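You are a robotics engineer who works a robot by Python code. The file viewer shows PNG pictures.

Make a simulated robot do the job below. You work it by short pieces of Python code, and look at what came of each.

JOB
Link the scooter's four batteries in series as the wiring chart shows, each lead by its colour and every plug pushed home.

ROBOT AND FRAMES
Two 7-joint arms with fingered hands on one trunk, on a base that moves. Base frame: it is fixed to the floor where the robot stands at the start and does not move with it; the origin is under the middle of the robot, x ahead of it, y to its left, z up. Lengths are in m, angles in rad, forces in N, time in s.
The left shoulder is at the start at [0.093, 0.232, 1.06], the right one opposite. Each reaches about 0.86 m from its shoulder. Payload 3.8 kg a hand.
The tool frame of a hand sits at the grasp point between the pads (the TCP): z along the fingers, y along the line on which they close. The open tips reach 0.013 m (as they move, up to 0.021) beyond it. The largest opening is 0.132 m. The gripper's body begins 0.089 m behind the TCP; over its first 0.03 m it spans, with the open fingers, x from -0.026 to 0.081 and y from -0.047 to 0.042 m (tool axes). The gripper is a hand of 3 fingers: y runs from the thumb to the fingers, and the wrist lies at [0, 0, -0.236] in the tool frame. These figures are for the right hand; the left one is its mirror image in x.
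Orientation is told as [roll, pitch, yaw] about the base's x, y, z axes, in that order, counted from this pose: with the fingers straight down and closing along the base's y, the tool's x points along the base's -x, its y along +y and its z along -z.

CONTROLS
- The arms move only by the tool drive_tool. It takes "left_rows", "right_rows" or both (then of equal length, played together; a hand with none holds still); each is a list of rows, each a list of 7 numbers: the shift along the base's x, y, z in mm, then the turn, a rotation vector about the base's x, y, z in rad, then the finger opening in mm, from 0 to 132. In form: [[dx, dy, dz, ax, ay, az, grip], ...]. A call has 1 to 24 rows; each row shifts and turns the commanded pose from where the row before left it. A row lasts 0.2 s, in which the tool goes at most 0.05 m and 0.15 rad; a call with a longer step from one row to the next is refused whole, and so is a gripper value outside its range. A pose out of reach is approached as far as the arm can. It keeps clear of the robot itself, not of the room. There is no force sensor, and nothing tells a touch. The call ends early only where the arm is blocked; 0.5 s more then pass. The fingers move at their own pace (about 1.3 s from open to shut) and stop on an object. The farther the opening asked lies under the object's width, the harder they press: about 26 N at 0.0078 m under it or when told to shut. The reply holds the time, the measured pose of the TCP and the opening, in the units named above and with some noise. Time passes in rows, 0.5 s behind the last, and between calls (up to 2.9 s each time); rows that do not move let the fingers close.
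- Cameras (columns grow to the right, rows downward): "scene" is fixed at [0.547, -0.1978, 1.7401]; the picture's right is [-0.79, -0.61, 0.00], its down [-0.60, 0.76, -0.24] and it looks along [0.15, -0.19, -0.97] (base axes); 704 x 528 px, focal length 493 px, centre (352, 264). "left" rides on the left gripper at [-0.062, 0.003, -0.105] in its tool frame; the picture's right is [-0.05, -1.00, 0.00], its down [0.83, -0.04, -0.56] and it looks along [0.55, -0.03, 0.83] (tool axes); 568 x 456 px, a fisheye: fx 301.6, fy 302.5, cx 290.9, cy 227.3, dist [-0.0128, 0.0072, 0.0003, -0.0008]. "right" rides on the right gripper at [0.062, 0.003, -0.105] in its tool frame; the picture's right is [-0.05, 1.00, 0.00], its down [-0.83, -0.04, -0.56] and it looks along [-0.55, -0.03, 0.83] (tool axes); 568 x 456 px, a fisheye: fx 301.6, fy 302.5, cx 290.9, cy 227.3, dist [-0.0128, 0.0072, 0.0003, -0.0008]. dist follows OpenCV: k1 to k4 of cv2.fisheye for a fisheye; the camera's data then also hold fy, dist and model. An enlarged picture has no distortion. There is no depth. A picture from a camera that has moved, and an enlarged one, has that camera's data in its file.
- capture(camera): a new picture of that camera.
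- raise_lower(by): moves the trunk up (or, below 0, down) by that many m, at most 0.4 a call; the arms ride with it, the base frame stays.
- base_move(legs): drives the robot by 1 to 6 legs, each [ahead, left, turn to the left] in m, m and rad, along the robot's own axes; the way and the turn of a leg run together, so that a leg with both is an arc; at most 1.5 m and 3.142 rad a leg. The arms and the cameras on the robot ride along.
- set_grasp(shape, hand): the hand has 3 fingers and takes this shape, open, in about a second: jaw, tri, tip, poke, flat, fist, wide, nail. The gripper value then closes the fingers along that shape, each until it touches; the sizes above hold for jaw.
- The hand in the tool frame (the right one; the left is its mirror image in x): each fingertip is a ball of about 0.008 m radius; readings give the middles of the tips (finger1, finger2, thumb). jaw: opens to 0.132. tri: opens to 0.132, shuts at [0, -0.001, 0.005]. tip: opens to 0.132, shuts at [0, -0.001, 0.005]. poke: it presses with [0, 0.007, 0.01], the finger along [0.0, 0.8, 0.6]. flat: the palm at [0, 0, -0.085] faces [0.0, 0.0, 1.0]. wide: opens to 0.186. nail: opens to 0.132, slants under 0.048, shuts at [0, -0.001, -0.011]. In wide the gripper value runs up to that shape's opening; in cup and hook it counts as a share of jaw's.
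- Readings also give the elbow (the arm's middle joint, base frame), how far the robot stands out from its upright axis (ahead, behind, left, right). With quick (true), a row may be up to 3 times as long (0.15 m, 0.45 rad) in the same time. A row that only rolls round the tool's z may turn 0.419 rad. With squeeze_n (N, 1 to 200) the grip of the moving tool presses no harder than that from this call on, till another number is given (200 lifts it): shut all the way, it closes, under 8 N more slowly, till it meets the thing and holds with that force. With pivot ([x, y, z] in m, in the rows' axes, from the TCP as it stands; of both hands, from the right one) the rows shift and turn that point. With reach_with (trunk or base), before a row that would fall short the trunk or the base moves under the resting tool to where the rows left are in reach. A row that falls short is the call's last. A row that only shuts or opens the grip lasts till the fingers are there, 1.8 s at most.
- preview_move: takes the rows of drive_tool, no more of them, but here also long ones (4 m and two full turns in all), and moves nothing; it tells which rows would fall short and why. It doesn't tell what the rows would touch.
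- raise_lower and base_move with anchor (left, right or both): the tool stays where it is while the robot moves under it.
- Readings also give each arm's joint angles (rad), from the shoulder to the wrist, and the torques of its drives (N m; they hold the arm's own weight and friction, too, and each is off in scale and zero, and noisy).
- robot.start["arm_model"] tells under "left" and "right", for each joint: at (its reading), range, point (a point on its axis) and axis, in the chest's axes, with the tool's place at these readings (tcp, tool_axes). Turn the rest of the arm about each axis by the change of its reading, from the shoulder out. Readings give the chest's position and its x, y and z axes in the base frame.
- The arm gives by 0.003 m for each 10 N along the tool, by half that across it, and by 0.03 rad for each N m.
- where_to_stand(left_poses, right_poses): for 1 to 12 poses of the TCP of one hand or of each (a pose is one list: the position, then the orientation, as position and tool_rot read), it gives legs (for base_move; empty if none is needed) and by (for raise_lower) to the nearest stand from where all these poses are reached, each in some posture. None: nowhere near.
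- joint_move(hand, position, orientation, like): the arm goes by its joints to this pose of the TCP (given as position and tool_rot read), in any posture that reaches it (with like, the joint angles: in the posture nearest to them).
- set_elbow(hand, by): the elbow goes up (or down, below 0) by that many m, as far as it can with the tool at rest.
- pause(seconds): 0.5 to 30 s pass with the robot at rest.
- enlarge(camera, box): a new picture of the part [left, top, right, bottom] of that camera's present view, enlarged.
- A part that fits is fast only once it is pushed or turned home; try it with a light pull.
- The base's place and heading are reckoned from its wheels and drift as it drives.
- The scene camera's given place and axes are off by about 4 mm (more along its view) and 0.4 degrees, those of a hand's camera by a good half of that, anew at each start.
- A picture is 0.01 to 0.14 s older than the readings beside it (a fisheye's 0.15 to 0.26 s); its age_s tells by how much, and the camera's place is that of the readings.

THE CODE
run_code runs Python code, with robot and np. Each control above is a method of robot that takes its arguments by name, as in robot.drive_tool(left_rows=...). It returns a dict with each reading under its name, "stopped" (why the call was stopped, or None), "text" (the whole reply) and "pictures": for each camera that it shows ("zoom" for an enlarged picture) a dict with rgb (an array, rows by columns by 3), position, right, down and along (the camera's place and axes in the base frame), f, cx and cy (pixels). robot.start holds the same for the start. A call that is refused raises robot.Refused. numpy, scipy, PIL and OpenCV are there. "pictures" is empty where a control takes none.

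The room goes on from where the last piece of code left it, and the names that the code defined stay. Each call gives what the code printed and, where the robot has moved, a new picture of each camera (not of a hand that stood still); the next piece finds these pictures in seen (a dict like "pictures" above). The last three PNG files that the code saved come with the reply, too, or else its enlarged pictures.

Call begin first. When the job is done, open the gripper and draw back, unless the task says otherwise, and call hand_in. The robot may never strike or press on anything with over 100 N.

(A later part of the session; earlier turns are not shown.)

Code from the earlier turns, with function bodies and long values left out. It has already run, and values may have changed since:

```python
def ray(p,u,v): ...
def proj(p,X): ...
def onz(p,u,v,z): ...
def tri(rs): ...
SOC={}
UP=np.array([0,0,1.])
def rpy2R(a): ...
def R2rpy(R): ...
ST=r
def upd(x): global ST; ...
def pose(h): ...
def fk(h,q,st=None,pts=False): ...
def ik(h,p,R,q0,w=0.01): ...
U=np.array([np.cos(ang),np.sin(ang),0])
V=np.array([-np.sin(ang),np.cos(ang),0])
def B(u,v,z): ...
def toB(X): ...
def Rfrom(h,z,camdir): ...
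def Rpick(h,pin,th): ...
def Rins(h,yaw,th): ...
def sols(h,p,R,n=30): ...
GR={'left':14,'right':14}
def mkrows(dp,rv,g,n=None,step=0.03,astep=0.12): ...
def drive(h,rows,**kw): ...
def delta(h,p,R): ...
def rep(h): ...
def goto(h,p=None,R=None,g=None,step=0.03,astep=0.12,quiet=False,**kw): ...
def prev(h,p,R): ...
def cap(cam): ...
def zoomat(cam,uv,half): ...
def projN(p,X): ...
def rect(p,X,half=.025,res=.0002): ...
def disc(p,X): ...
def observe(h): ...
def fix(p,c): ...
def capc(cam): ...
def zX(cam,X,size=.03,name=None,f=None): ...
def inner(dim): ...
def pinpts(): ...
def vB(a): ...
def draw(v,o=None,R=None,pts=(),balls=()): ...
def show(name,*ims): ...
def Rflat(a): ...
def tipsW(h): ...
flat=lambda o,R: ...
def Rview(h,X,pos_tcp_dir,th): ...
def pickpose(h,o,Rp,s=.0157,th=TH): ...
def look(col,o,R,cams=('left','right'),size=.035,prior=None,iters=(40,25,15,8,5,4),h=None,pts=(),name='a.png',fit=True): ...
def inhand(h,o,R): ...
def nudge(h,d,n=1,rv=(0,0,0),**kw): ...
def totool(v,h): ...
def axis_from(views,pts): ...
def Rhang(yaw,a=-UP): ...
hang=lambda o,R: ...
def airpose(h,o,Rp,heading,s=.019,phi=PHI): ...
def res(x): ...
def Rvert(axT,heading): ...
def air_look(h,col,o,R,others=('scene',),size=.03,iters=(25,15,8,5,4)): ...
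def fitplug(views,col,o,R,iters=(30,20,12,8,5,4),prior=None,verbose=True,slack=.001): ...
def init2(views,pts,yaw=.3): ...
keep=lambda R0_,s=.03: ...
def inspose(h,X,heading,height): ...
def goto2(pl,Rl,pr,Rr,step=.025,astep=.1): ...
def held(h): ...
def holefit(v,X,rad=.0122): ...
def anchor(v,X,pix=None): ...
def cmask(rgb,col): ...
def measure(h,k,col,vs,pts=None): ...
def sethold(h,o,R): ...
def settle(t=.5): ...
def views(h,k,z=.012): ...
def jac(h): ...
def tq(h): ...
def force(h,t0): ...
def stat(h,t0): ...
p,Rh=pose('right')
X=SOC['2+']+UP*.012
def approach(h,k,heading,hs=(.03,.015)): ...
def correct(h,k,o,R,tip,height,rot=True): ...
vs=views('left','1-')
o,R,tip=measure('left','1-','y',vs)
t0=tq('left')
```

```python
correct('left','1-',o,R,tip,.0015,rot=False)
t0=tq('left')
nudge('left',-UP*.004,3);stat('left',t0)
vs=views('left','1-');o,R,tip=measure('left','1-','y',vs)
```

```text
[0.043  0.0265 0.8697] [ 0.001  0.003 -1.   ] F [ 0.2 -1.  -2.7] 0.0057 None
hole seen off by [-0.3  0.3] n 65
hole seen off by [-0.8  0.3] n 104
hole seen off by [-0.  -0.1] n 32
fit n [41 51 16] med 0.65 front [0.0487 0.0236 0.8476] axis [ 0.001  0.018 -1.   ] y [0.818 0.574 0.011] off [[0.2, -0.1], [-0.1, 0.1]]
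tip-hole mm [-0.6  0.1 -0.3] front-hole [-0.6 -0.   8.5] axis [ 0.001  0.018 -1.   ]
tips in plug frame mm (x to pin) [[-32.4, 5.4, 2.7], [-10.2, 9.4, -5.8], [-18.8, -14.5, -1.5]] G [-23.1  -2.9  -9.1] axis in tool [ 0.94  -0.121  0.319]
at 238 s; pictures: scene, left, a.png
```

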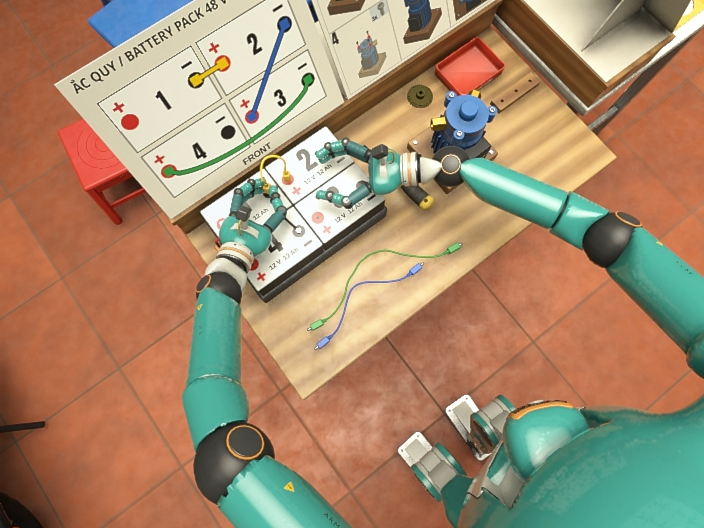

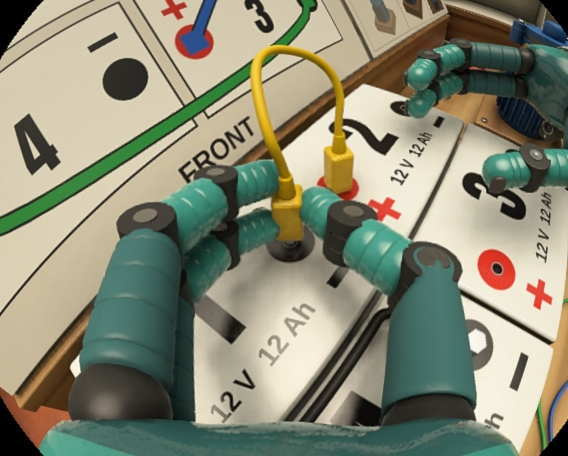

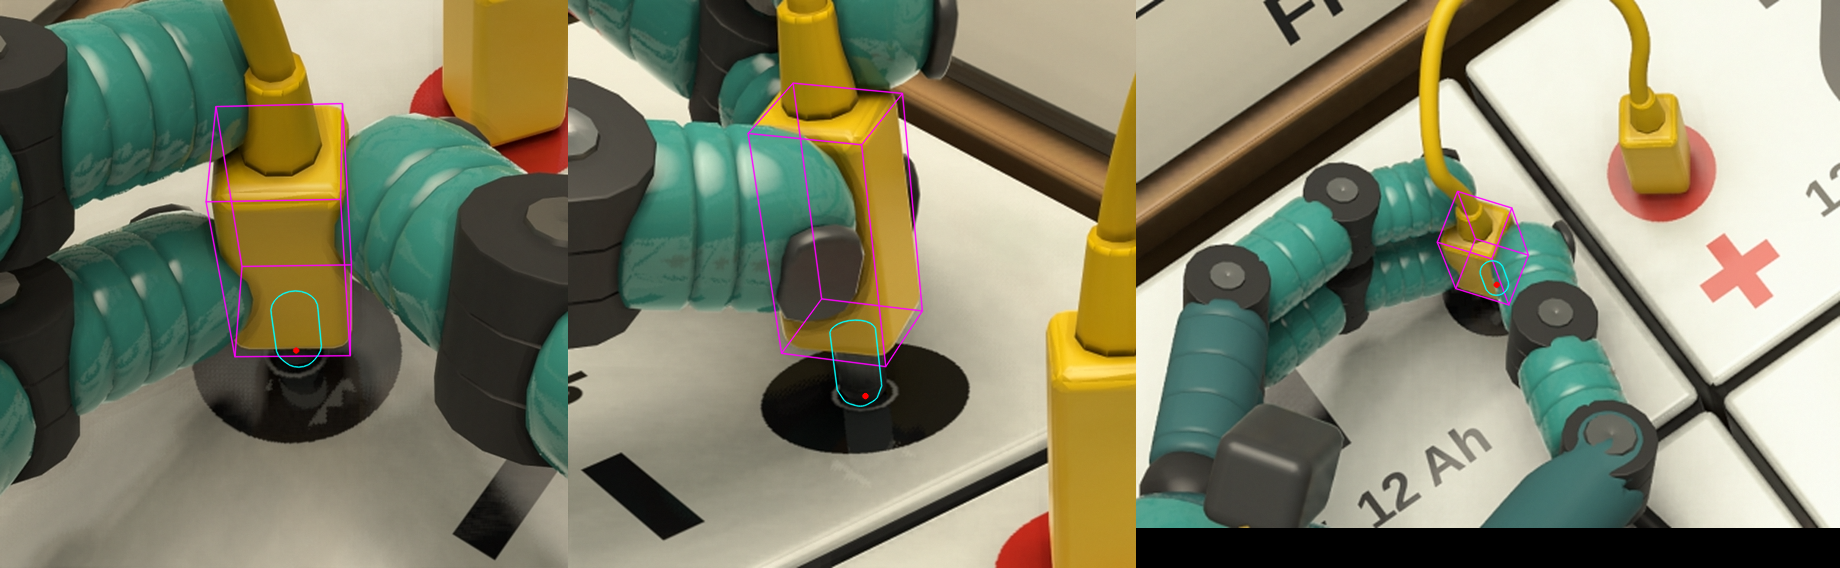

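```python
def hdg(h):
    z=pose(h)[1][:,2]*[1,1,0];return z/np.linalg.norm(z)
PUSH={}
def push(h,k,t0,n,fmax=18,rot=.003):
    for i in range(n):
        rv=np.cross(hdg(h),-UP)*rot
        nudge(h,-UP*.002,rv=rv,pivot=list(map(float,SOC[k]-pose(h)[0])),squeeze_n=20);stat(h,t0);PUSH[h]=PUSH.get(h,0)+rot
        if force(h,t0)[2]<-fmax or ST['stopped']: break
sethold('left',o,R);nudge('left',U*.0004)
push('left','1-',t0,5)
vs=views('left','1-');o,R,tip=measure('left','1-','y',vs)
```

```text
[0.0435 0.0274 0.8676] [ 0.002  0.017 -1.   ] F [ 0.2 -1.1 -4.4] 0.0062 None
[0.0436 0.0252 0.8667] [ 0.002  0.026 -1.   ] F [-0.5  0.5 -5.6] 0.0062 None
[0.0434 0.0272 0.8661] [ 0.004  0.026 -1.   ] F [-0.9  0.  -7.5] 0.0062 None
[0.0435 0.0271 0.8656] [ 0.003  0.024 -1.   ] F [-2.4  1.5 -8.4] 0.0063 None
[0.0441 0.0275 0.8639] [ 0.004  0.023 -1.   ] F [ -2.1   1.1 -10.8] 0.0063 None
hole seen off by [-1.3 -0.4] n 50
hole seen off by [-0.1 -0.1] n 95
hole seen off by [ 0.1 -0.1] n 30
fit n [34 51 13] med 0.7 front [0.0488 0.0235 0.8434] axis [-0.009 -0.021 -1.   ] y [ 0.824  0.567 -0.019] off [[0.2, -0.1], [0.0, -0.0]]
tip-hole mm [-0.5 -0.3 -4.6] front-hole [-0.5 -0.1  4.2] axis [-0.009 -0.021 -1.   ]
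tips in plug frame mm (x to pin) [[-30.9, 5.8, 3.3], [-9.1, 10.5, -6.0], [-17.5, -13.8, -2.9]] G [-21.7  -2.3  -8.8] axis in tool [ 0.926 -0.157  0.344]
at 241 s; pictures: scene, left, a.png
```

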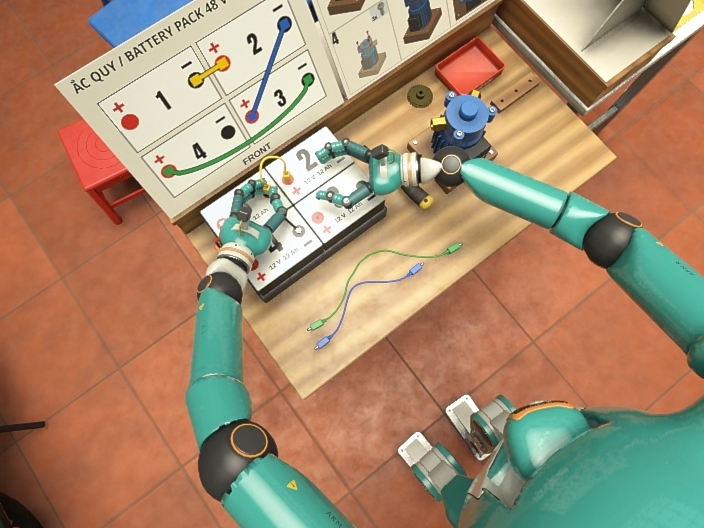

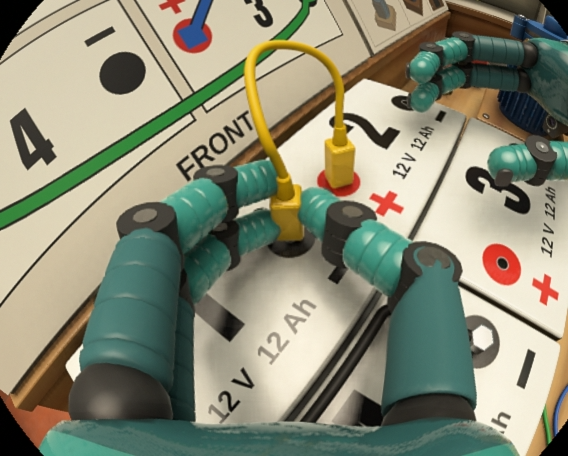

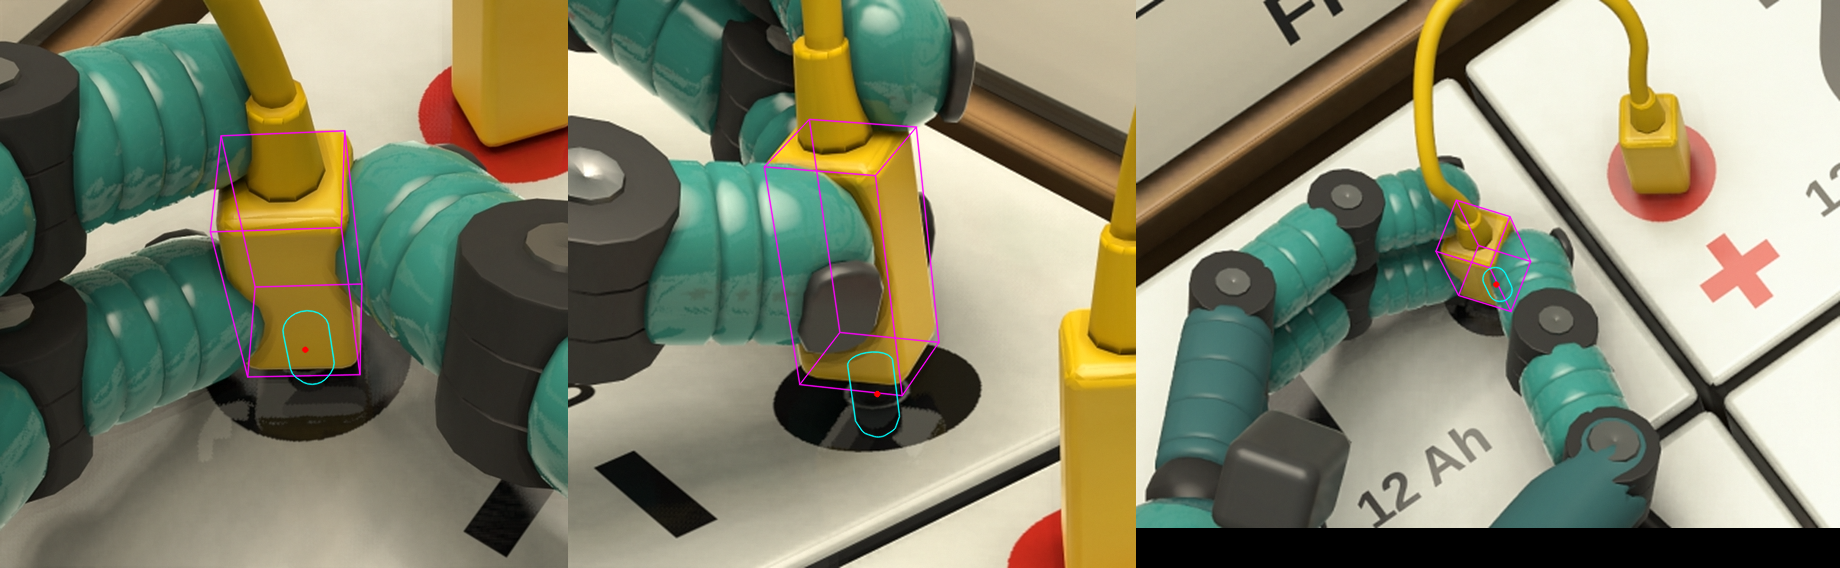

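```python
push('left','1-',t0,9,fmax=21)
vs=views('left','1-');o,R,tip=measure('left','1-','y',vs)
```

```text
[0.0431 0.0264 0.8599] [-0.004  0.027 -1.   ] F [-2.   0.2 -8.1] 0.0063 None
[0.0434 0.0264 0.8596] [-0.002  0.027 -1.   ] F [ -2.5   0.9 -10.4] 0.0063 None
[0.0435 0.0263 0.8595] [-0.005  0.039 -0.999] F [ -3.3   0.  -12.7] 0.0063 None
[0.0445 0.0267 0.8603] [-0.001  0.034 -0.999] F [ -3.1  -0.1 -14.8] 0.0063 None
[0.0446 0.0267 0.8601] [-0.004  0.034 -0.999] F [ -3.4   0.2 -18.1] 0.0064 None
[0.0447 0.0267 0.8599] [-0.002  0.034 -0.999] F [ -3.6   0.8 -20.7] 0.0064 None
[0.0448 0.0266 0.8598] [-0.001  0.034 -0.999] F [ -3.    0.6 -22.2] 0.0066 None
hole seen off by [-0.4 -1. ] n 40
hole seen off by [-0.6 -0.9] n 79
hole seen off by [-0.  -0.1] n 25
fit n [21 36 10] med 0.64 front [0.0488 0.0231 0.8385] axis [-0.051 -0.016 -0.999] y [ 0.835  0.548 -0.052] off [[0.0, -0.0], [0.0, -0.0]]
tip-hole mm [-0.9 -0.7 -9.4] front-hole [-0.5 -0.5 -0.7] axis [-0.051 -0.016 -0.999]
tips in plug frame mm (x to pin) [[-31.9, 5.1, 3.2], [-10.2, 10.4, -5.9], [-17.7, -14.1, -2.4]] G [-22.2  -2.8  -8.5] axis in tool [ 0.926 -0.19   0.326]
at 244 s; pictures: scene, left, a.png
```

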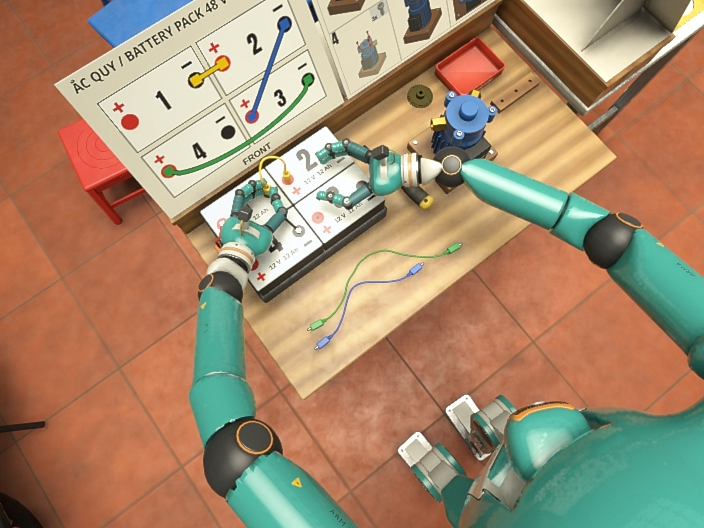

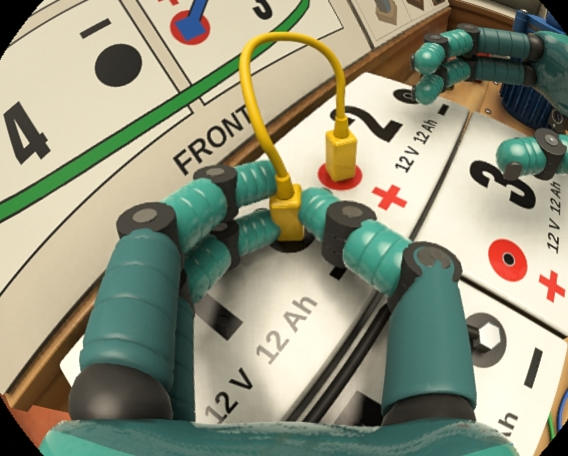

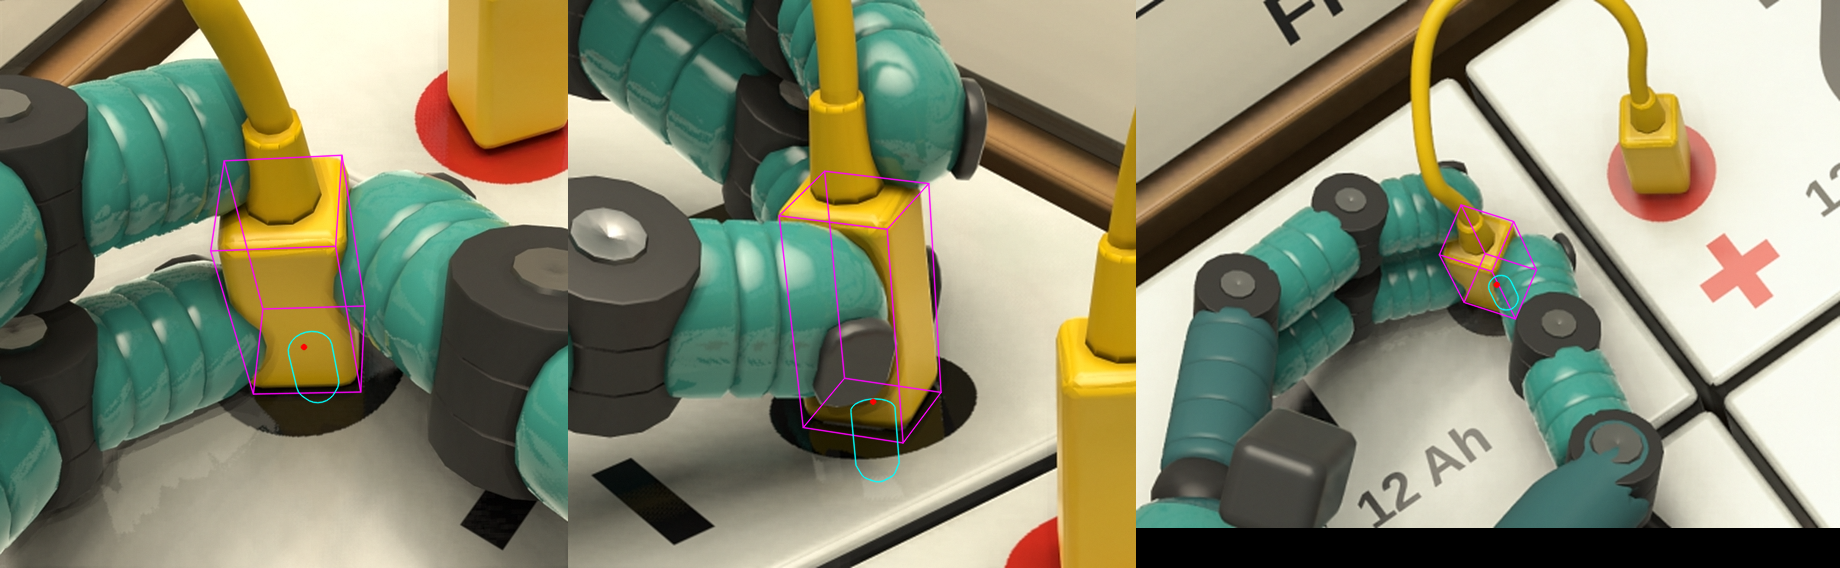

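```python
def unload(h,k,t0):
    piv=lambda:list(map(float,SOC[k]-pose(h)[0]))
    nudge(h,UP*.006,2,rv=-np.cross(hdg(h),-UP)*PUSH.get(h,0),pivot=piv());PUSH[h]=0;stat(h,t0)
    for i in range(12):
        f=force(h,t0)[2]
        if f>2: break
        nudge(h,UP*float(np.clip((3-f)*.0004,.001,.004)));stat(h,t0)
    nudge(h,-UP*.0018);stat(h,t0)
def letgo(h,back=.04):
    GR[h]=32;drive(h,[[0,0,0,0,0,0,32]]);rep(h)
    nudge(h,-pose(h)[1][:,2]*back,4)
unload('left','1-',t0);letgo('left')
goto('left',B(.0,.085,.885),Rins('left',-.95,.2),g=60,step=.015)
settle()
def seat(k,col,cams=('left','right'),yaw=0,name=None):
    X=SOC[k];vs=[anchor(zX(c,X+UP*.012,.03),X) for c in cams];best=None
    o,R=fitplug(vs,col,X,Rhang(yaw),iters=(20,12,8,5,4),slack=.0002);print(k,'front above top mm',vB((o-X)*1000).round(1))
    return [draw(v,o,R) for v in vs]
i1=seat('1-','y',yaw=.6);i2=seat('2+','y',yaw=-.6)
show('a.png',*i1);show('b.png',*i2)
```

```text
[0.0446 0.0269 0.8601] [ 0.012  0.02  -1.   ] F [ -2.9   1.5 -14.2] 0.0065 None
[0.0444 0.0269 0.8603] [ 0.009  0.021 -1.   ] F [ -2.6   1.6 -10.6] 0.0065 None
[0.0442 0.0271 0.8607] [ 0.005  0.025 -1.   ] F [-2.3  0.6 -4.6] 0.0065 None
[0.0447 0.0266 0.862 ] [ 0.002  0.028 -1.   ] F [-0.1 -0.  -1.4] 0.0065 None
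[0.0447 0.0266 0.8622] [ 0.002  0.028 -1.   ] F [0.5 0.3 1.9] 0.0065 None
[0.0444 0.0275 0.8606] [ 0.001  0.03  -1.   ] F [ 3.  -1.1  5. ] 0.0063 None
[0.0448 0.0272 0.8606] [ 0.003  0.026 -1.   ] F [ 3.  -1.   5.1] 0.0063 None
left B [0.0435 0.0268 0.8611] z [ 0.592 -0.732 -0.337] open 0.0321 q [ 1.66  0.63 -2.05  0.86  1.07  0.51  2.24] el [-0.33  0.28  1.11]
left B [0.0023 0.0865 0.8845] z [ 0.57  -0.798 -0.196] open 0.0595 q [ 1.59  0.86 -1.99  1.08  1.11  0.69  2.19] el [-0.35  0.35  1.11]
  err mm [-2.6 -0.9  0.5] rad [ 0.004 -0.003 -0.001]
hole seen off by [ 0.1 -0.4] n 97
hole seen off by [-1.2 -0.9] n 92
fit n [66 72] med 0.64 front [0.0489 0.024  0.8401] axis [ 0.017 -0.027 -0.999] y [0.878 0.479 0.002] off [[0.3, -0.3]]
1- front above top mm [-0.4  0.4  1. ]
hole seen off by [ 0.3 -0.8] n 92
hole seen off by [-1.5 -0.7] n 96
fit n [93 90] med 1.06 front [ 0.0495 -0.0215  0.8405] axis [-0.022  0.033 -0.999] y [ 0.84  -0.541 -0.036] off [[0.0, 0.1]]
2+ front above top mm [ 0.1 -0.1  1.3]
at 251 s; pictures: scene, left, a.png, b.png
```

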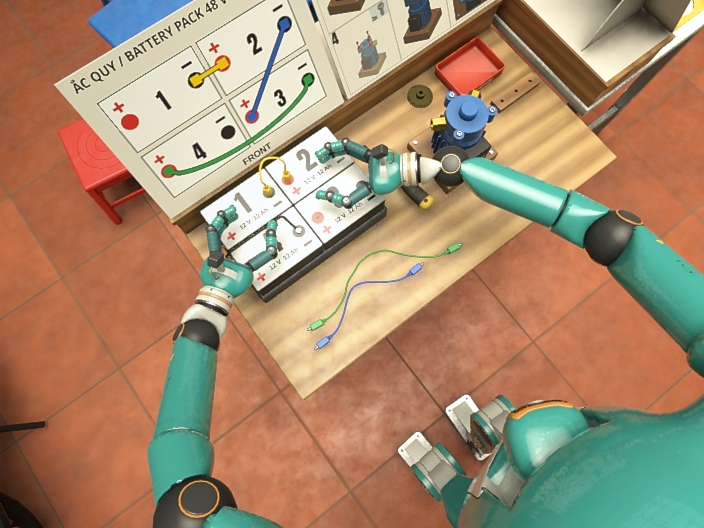

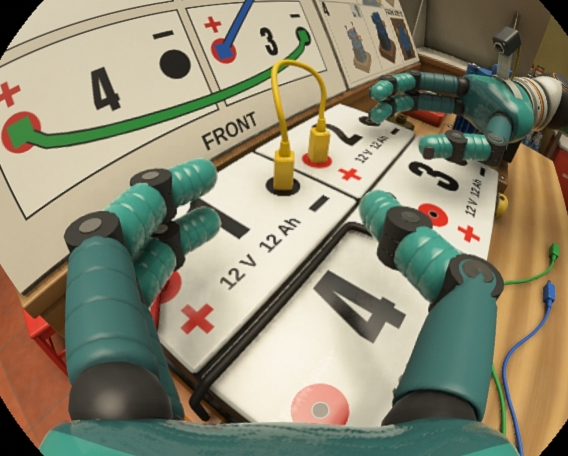

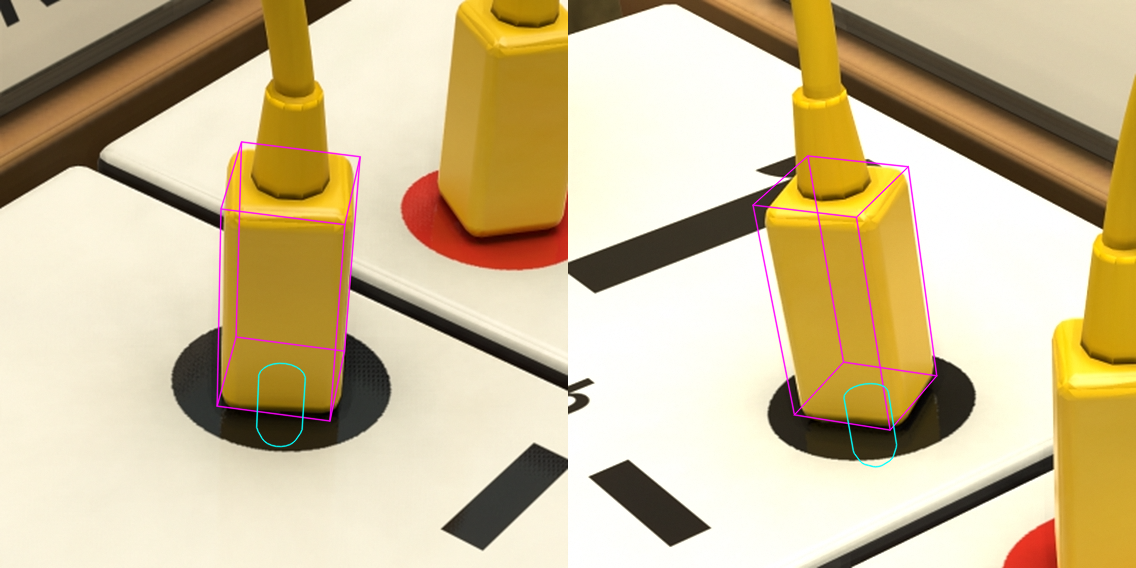

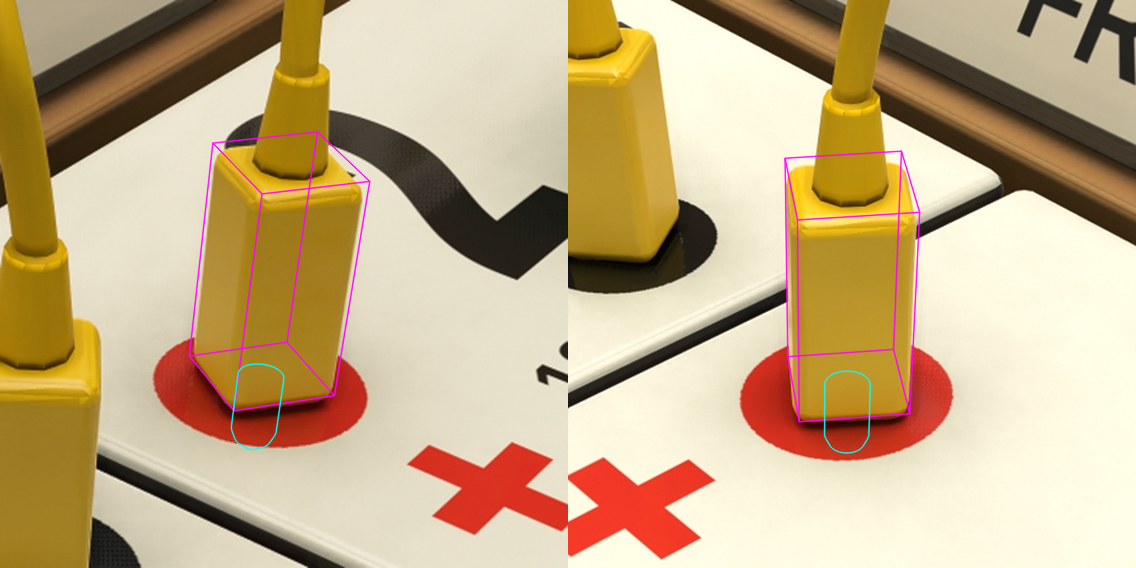

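```python
SY=.68
goto2(B(-.08,.14,.94),Rins('left',-1.0,.35),B(-.08,-.12,.94),Rins('right',1.0,.35))
goto2(B(-.27,.16,.90),Rins('left',-1.3,.3),B(-.24,-.13,.90),Rpick('right',-V,np.radians(10)))
upd(robot.set_grasp(shape='nail',hand='right'))
ob=B(-.2366,-.140,.748);Rb=Rflat(-V)
p,R=pickpose('right',ob,Rb,s=.0127,th=np.radians(10))
goto('right',p+UP*.035,R,g=26)
goto('left',B(-.29,.05,.81),Rins('left',-1.3,.1))
settle()
ob,Rb,vs=look('b',ob,Rb,cams=('right','left','scene'),prior=flat,h='right')
```

```text
left B [-0.0817  0.1385  0.9387] z [ 0.505 -0.793 -0.342] open 0.0595 q [ 1.84  1.21 -2.15  1.57  0.99  0.54  2.22] el [-0.4   0.42  1.21]
  err [2.  1.  1.3] [ 0.001 -0.     0.003]
right B [-0.0799 -0.1208  0.9404] z [ 0.512  0.79  -0.338] open 0.0593 q [ 1.06  1.01 -0.86  1.62  1.89 -0.39  0.86] el [-0.44 -0.49  1.04]
  err [ 0.1  0.8 -0.4] [-0.004  0.003  0.005]
left B [-0.2682  0.1617  0.9011] z [ 0.259 -0.919 -0.295] open 0.0595 q [ 1.67  1.5  -2.17  1.92  0.65  0.73  2.07] el [-0.48  0.49  1.2 ]
  err [-2.2 -1.2 -1.1] [ 0.    -0.001 -0.005]
right B [-0.2401 -0.1276  0.8974] z [-0.004 -0.176 -0.984] open 0.0593 q [ 1.8   0.78 -1.47  1.74  1.59 -1.55  1.33] el [-0.34 -0.36  1.19]
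  err [-0.5 -2.4  2.6] [ 0.001 -0.004  0.003]
right B [-0.2362 -0.1255  0.779 ] z [-0.002 -0.174 -0.985] open 0.061 q [ 1.62  0.66 -1.57  1.61  1.4  -1.39  1.31] el [-0.34 -0.35  1.12]
  err mm [-1.  -2.2  0.8] rad [-0.    -0.003 -0.004]
left B [-0.2913  0.0507  0.8097] z [ 0.266 -0.958 -0.103] open 0.0595 q [ 1.25  1.1  -1.92  1.77  0.98  0.79  1.59] el [-0.43  0.44  1.07]
  err mm [ 1.1 -1.   0.3] rad [-0.004  0.005  0.001]
fit n [72 29] med 0.66 front [-0.2345 -0.1432  0.7493] axis [ 0.035 -0.999  0.   ] y [0.999 0.035 0.   ] off [[-2.4, 1.5], [0.0, 0.0]]
at 261 s; pictures: scene, right, left, a.png
```

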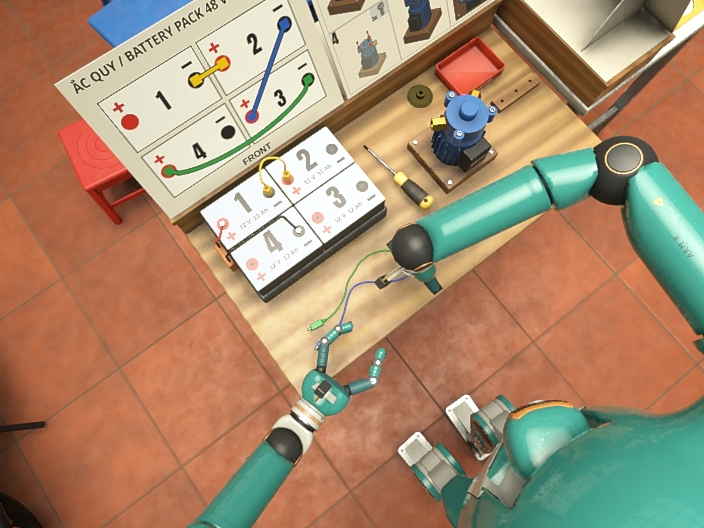

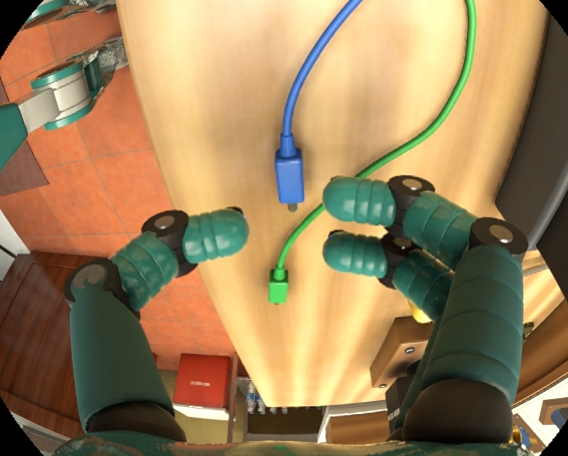

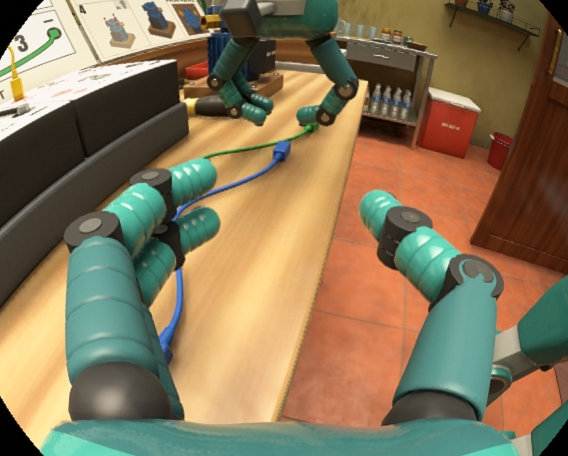

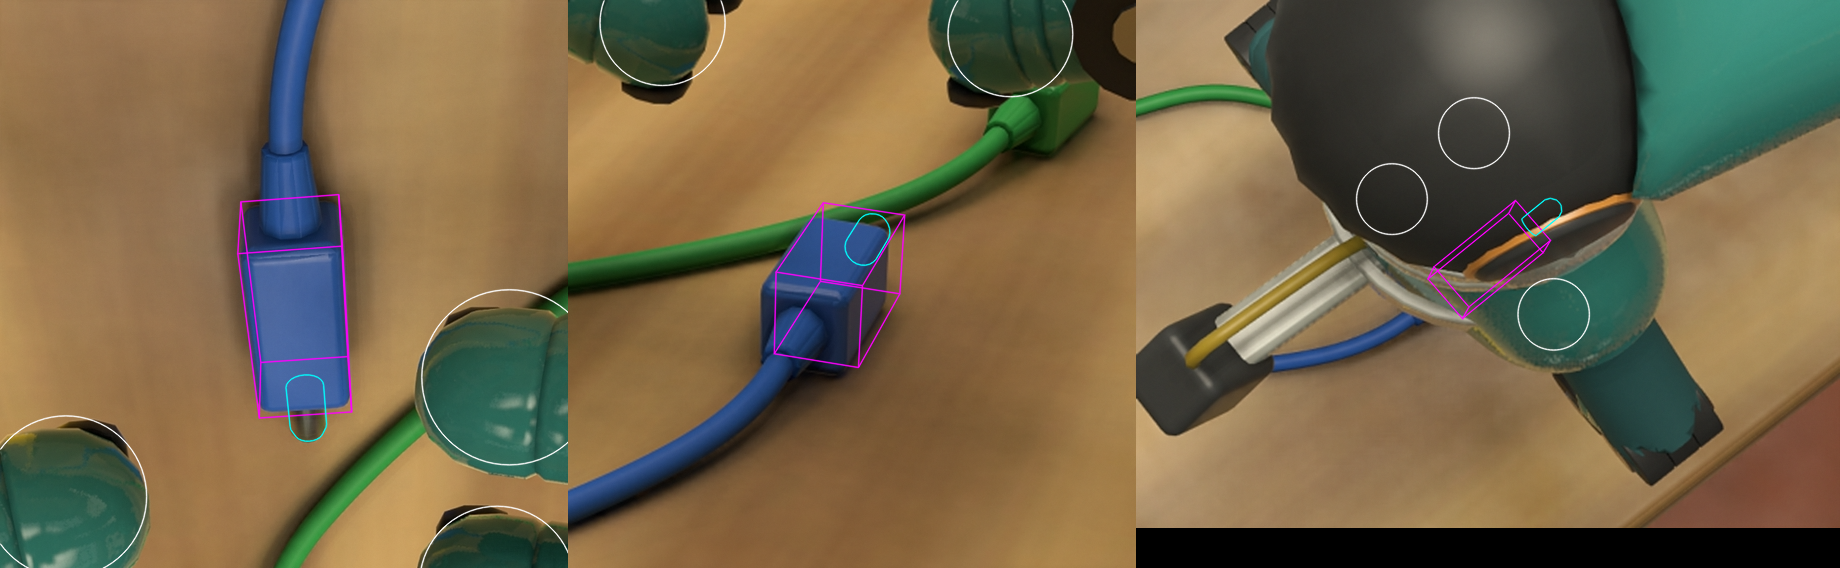

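```python
zprior=lambda z0:(lambda o,R:flat(o,R)+[(o[2]-z0)/.00005])
ob,Rb=fitplug(vs[:1],'b',ob,Rb,prior=zprior(.7482),iters=(10,6,4))
def pickdown(h,col,o,Rp,th=np.radians(10),s=.0125):
    p,R=pickpose(h,o,Rp,s=s,th=th);p=p-UP*.0015
    goto(h,p+UP*.008,R,step=.01);settle()
    goto(h,p+UP*.0005,R,step=.004);settle()
    oth='left' if h=='right' else 'right'
    X=o-Rp[:,0]*.012;vs=[zX(h,X,.03),zX(oth,X,.035)]
    o1,R1=fitplug(vs[:1],col,o,Rp,prior=zprior(o[2]),iters=(20,10,6,4));inhand(h,o1,R1)
    show('a.png',*[draw(v,o1,R1,balls=tipsW(h)) for v in vs]);print(tq(h));return o1,R1
ob,Rb=pickdown('right','b',ob,Rb)
```

```text
fit n [71] med 0.7 front [-0.2345 -0.144   0.7482] axis [ 0.037 -0.999 -0.   ] y [0.999 0.037 0.001] off []
right B [-0.2359 -0.1338  0.7507] z [ 0.003 -0.174 -0.985] open 0.0257 q [ 1.58  0.65 -1.6   1.57  1.35 -1.35  1.28] el [-0.34 -0.35  1.1 ]
  err mm [1.3 1.4 0.8] rad [ 0.    -0.002  0.006]
right B [-0.2345 -0.1323  0.7444] z [ 0.004 -0.174 -0.985] open 0.0257 q [ 1.57  0.64 -1.6   1.56  1.35 -1.34  1.26] el [-0.34 -0.34  1.1 ]
  err mm [-0.4  0.3 -0.4] rad [-0.    -0.003 -0.002]
fit n [83] med 1.38 front [-0.2355 -0.143   0.7482] axis [ 0.041 -0.999 -0.   ] y [0.999 0.041 0.002] off []
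tips in plug frame mm (x to pin) [[-24.3, 22.7, 5.3], [-1.0, 22.8, 9.8], [-12.6, -20.2, 6.4]] G [-11.2   1.4  -0.6] axis in tool [-0.985  0.002  0.174]
[11.66  5.35  5.03  0.65 -0.07 -0.07 -0.02]
at 264 s; pictures: scene, right, a.png
```

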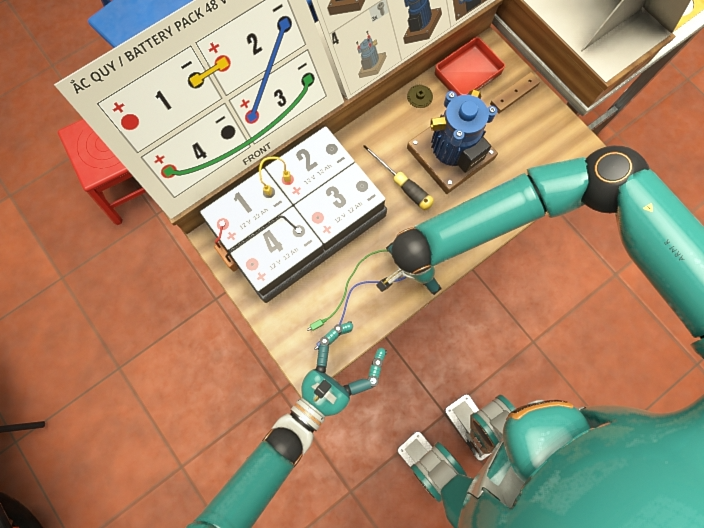

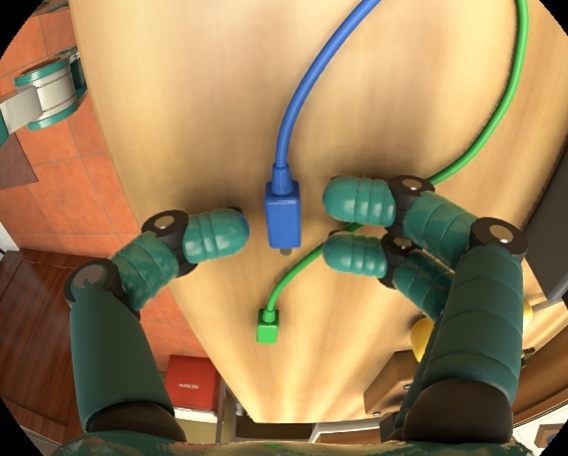

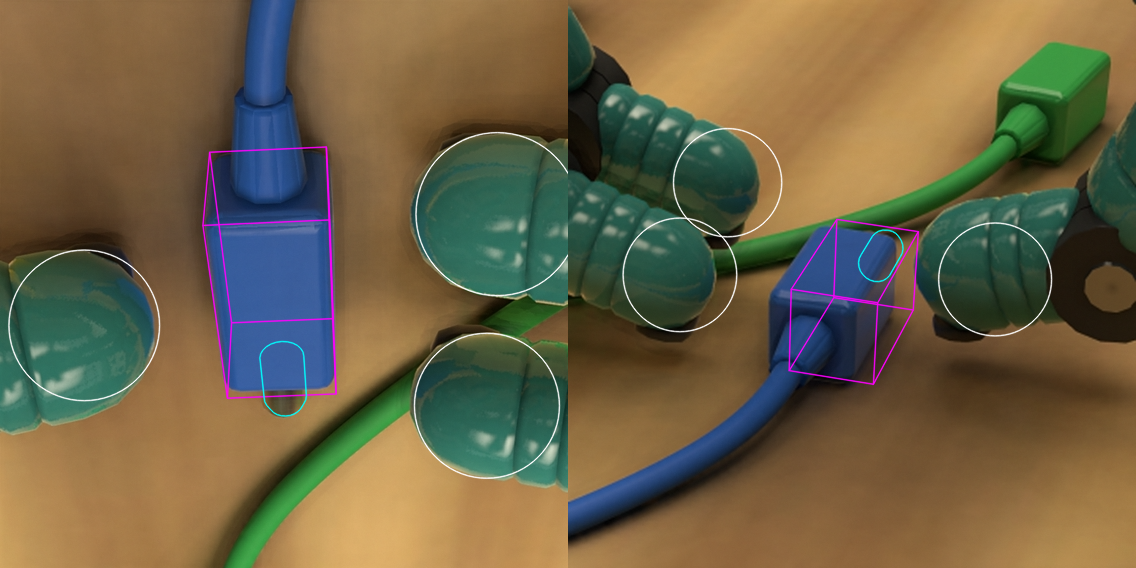

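```python
nudge('right',-Rb[:,0]*.0012-UP*.0012-Rb[:,1]*.001)
def shut(h,n1=5,n2=12):
    GR[h]=0
    drive(h,[[0,0,0,0,0,0,0]],squeeze_n=n1);print(ST[h+'_opening'],ST[h+'_fingertips'])
    drive(h,[[0,0,0,0,0,0,0]]*3,squeeze_n=n2);print(ST[h+'_opening'],ST[h+'_fingertips'])
shut('right',5,10)
nudge('right',UP*.03+V*.005,5);rep('right')
X=pose('right')[0];show('a.png',zX('right',X,.03)['rgb'],zX('left',X,.035)['rgb'])
```

```text
0.0092 [[0.0113, 0.0111, -0.0116], [-0.0123, 0.0105, -0.0104], [0.0003, -0.0155, -0.0122]]
0.0078 [[0.0113, 0.0111, -0.0116], [-0.0123, 0.0105, -0.0104], [-0.0001, -0.0139, -0.012]]
right B [-0.2355 -0.1246  0.7724] z [ 0.004 -0.172 -0.985] open 0.0072 q [ 1.62  0.65 -1.59  1.6   1.39 -1.37  1.28] el [-0.34 -0.34  1.12]
at 268 s; pictures: scene, right, a.png
```

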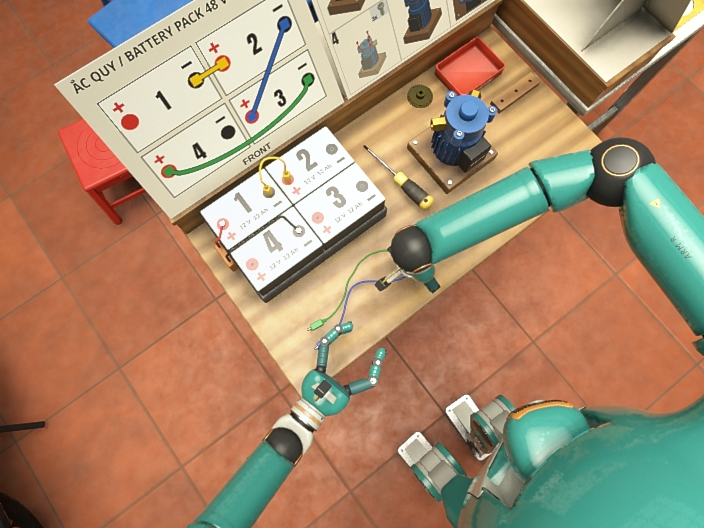

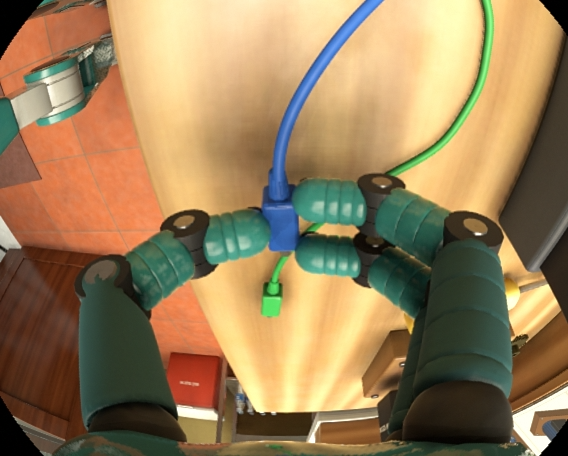

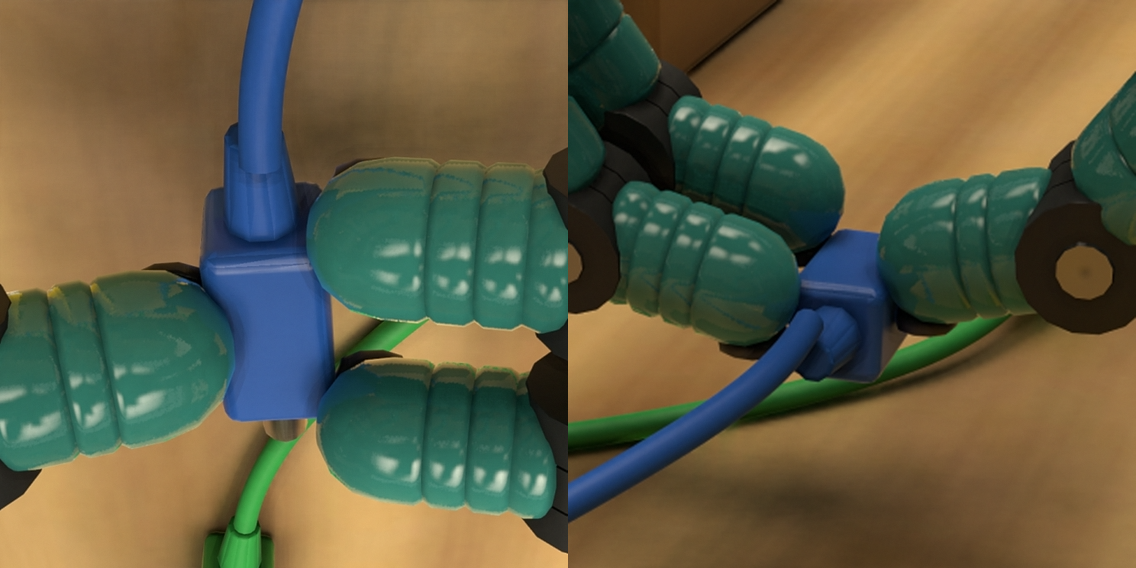

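```python
goto('left',B(-.29,.14,.84),Rins('left',-1.3,.15))
goto('right',B(-.245,-.09,.86),Rpick('right',-V,np.radians(35)),step=.015,astep=.1)
goto('right',B(-.245,-.03,.96),Rins('right',1.55,np.radians(20)),step=.015,astep=.1)
goto('right',B(-.245,-.02,1.04),Rins('right',1.55,np.radians(20)),step=.012)
settle(1.5)
X=pose('right')[0];show('a.png',zX('right',X,.03)['rgb']);print(ST['right_opening'])
```

```text
left B [-0.2901  0.1392  0.8398] z [ 0.268 -0.952 -0.145] open 0.0595 q [ 1.34  1.33 -2.02  1.79  0.8   0.89  1.79] el [-0.46  0.47  1.13]
  err mm [0.3 0.8 0.2] rad [ 0.004  0.002 -0.003]
right B [-0.2445 -0.0902  0.859 ] z [ 0.007 -0.571 -0.821] open 0.0071 q [ 1.86  0.34 -1.67  1.38  1.56 -1.79  1.4 ] el [-0.33 -0.22  1.16]
  err mm [-0.4  0.3  1. ] rad [-0.001  0.006 -0.004]
right B [-0.2456 -0.029   0.9609] z [ 0.016  0.941 -0.338] open 0.0067 q [ 1.04  0.98 -0.83  1.86  2.13 -0.7   0.56] el [-0.44 -0.48  1.03]
  err mm [ 0.3 -1.2 -0.9] rad [-0.006 -0.004 -0.002]
right B [-0.2479 -0.0196  1.0405] z [ 0.017  0.939 -0.344] open 0.0065 q [ 1.21  1.05 -0.82  1.93  2.14 -0.7   0.76] el [-0.42 -0.48  1.08]
  err mm [ 2.7 -1.1 -0.5] rad [ 0.002  0.001 -0.003]
0.0062
at 280 s; pictures: scene, right, left, a.png
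```

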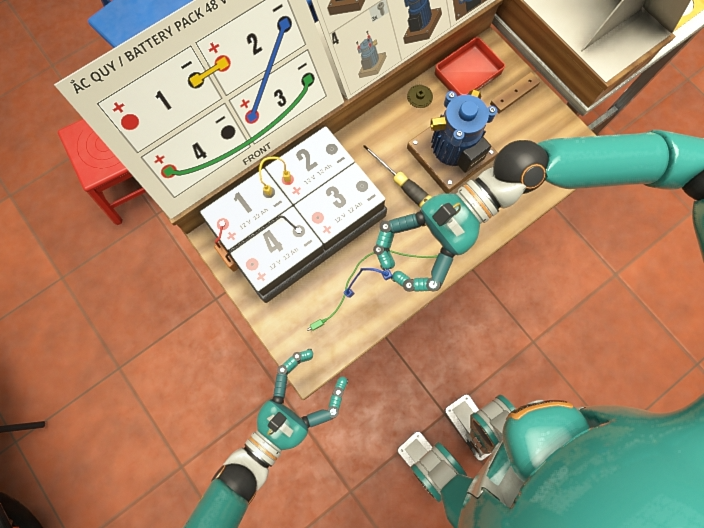

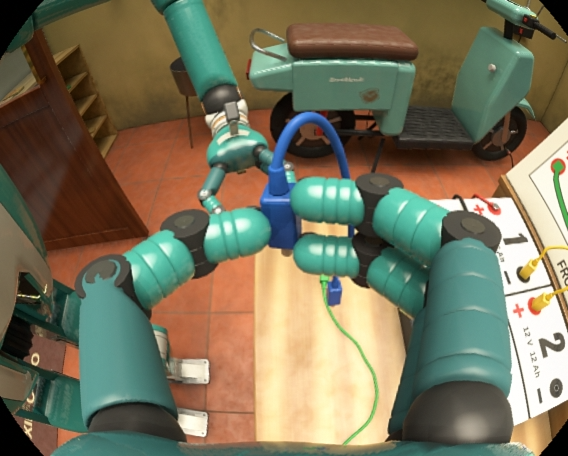

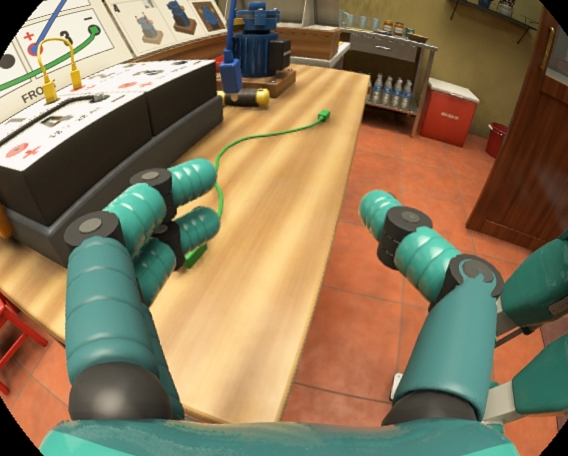

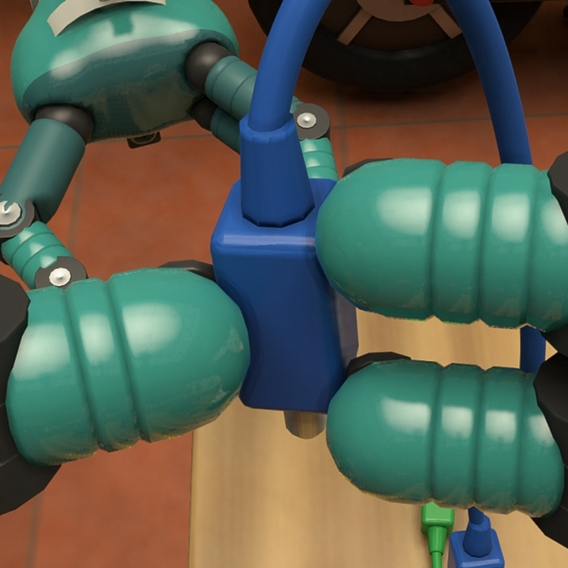

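```python
Xf,e=tri([ray(capc('left'),232,76),ray(capc('scene'),349,292)]);print(toB(Xf),e)
def twoviews(h,Xf,h0,h1):
    out=[]
    for hh in(h0,h1):
        d=U*np.cos(hh)+V*np.sin(hh)
        goto(h,Xf-d*.055-UP*.02,Rins(h,hh,np.radians(8)),g=44,step=.025,quiet=True);settle()
        out.append(zX(h,Xf,.038))
    out.append(zX('scene',Xf,.04));rep(h)
    show('a.png',*[draw(v,pts=[Xf]) for v in out]);return out
u0,u1,u3=twoviews('left',Xf,-.5,-1.5)
```

```text
[-0.2069  0.0205  0.861 ] [0.0006, 0.0006]
left B [-0.2113  0.0743  0.8422] z [ 0.072 -0.988 -0.138] open 0.0445 q [ 1.49  1.01 -2.05  1.4   0.68  1.03  2.1 ] el [-0.39  0.4   1.11]
at 286 s; pictures: scene, left, a.png
```

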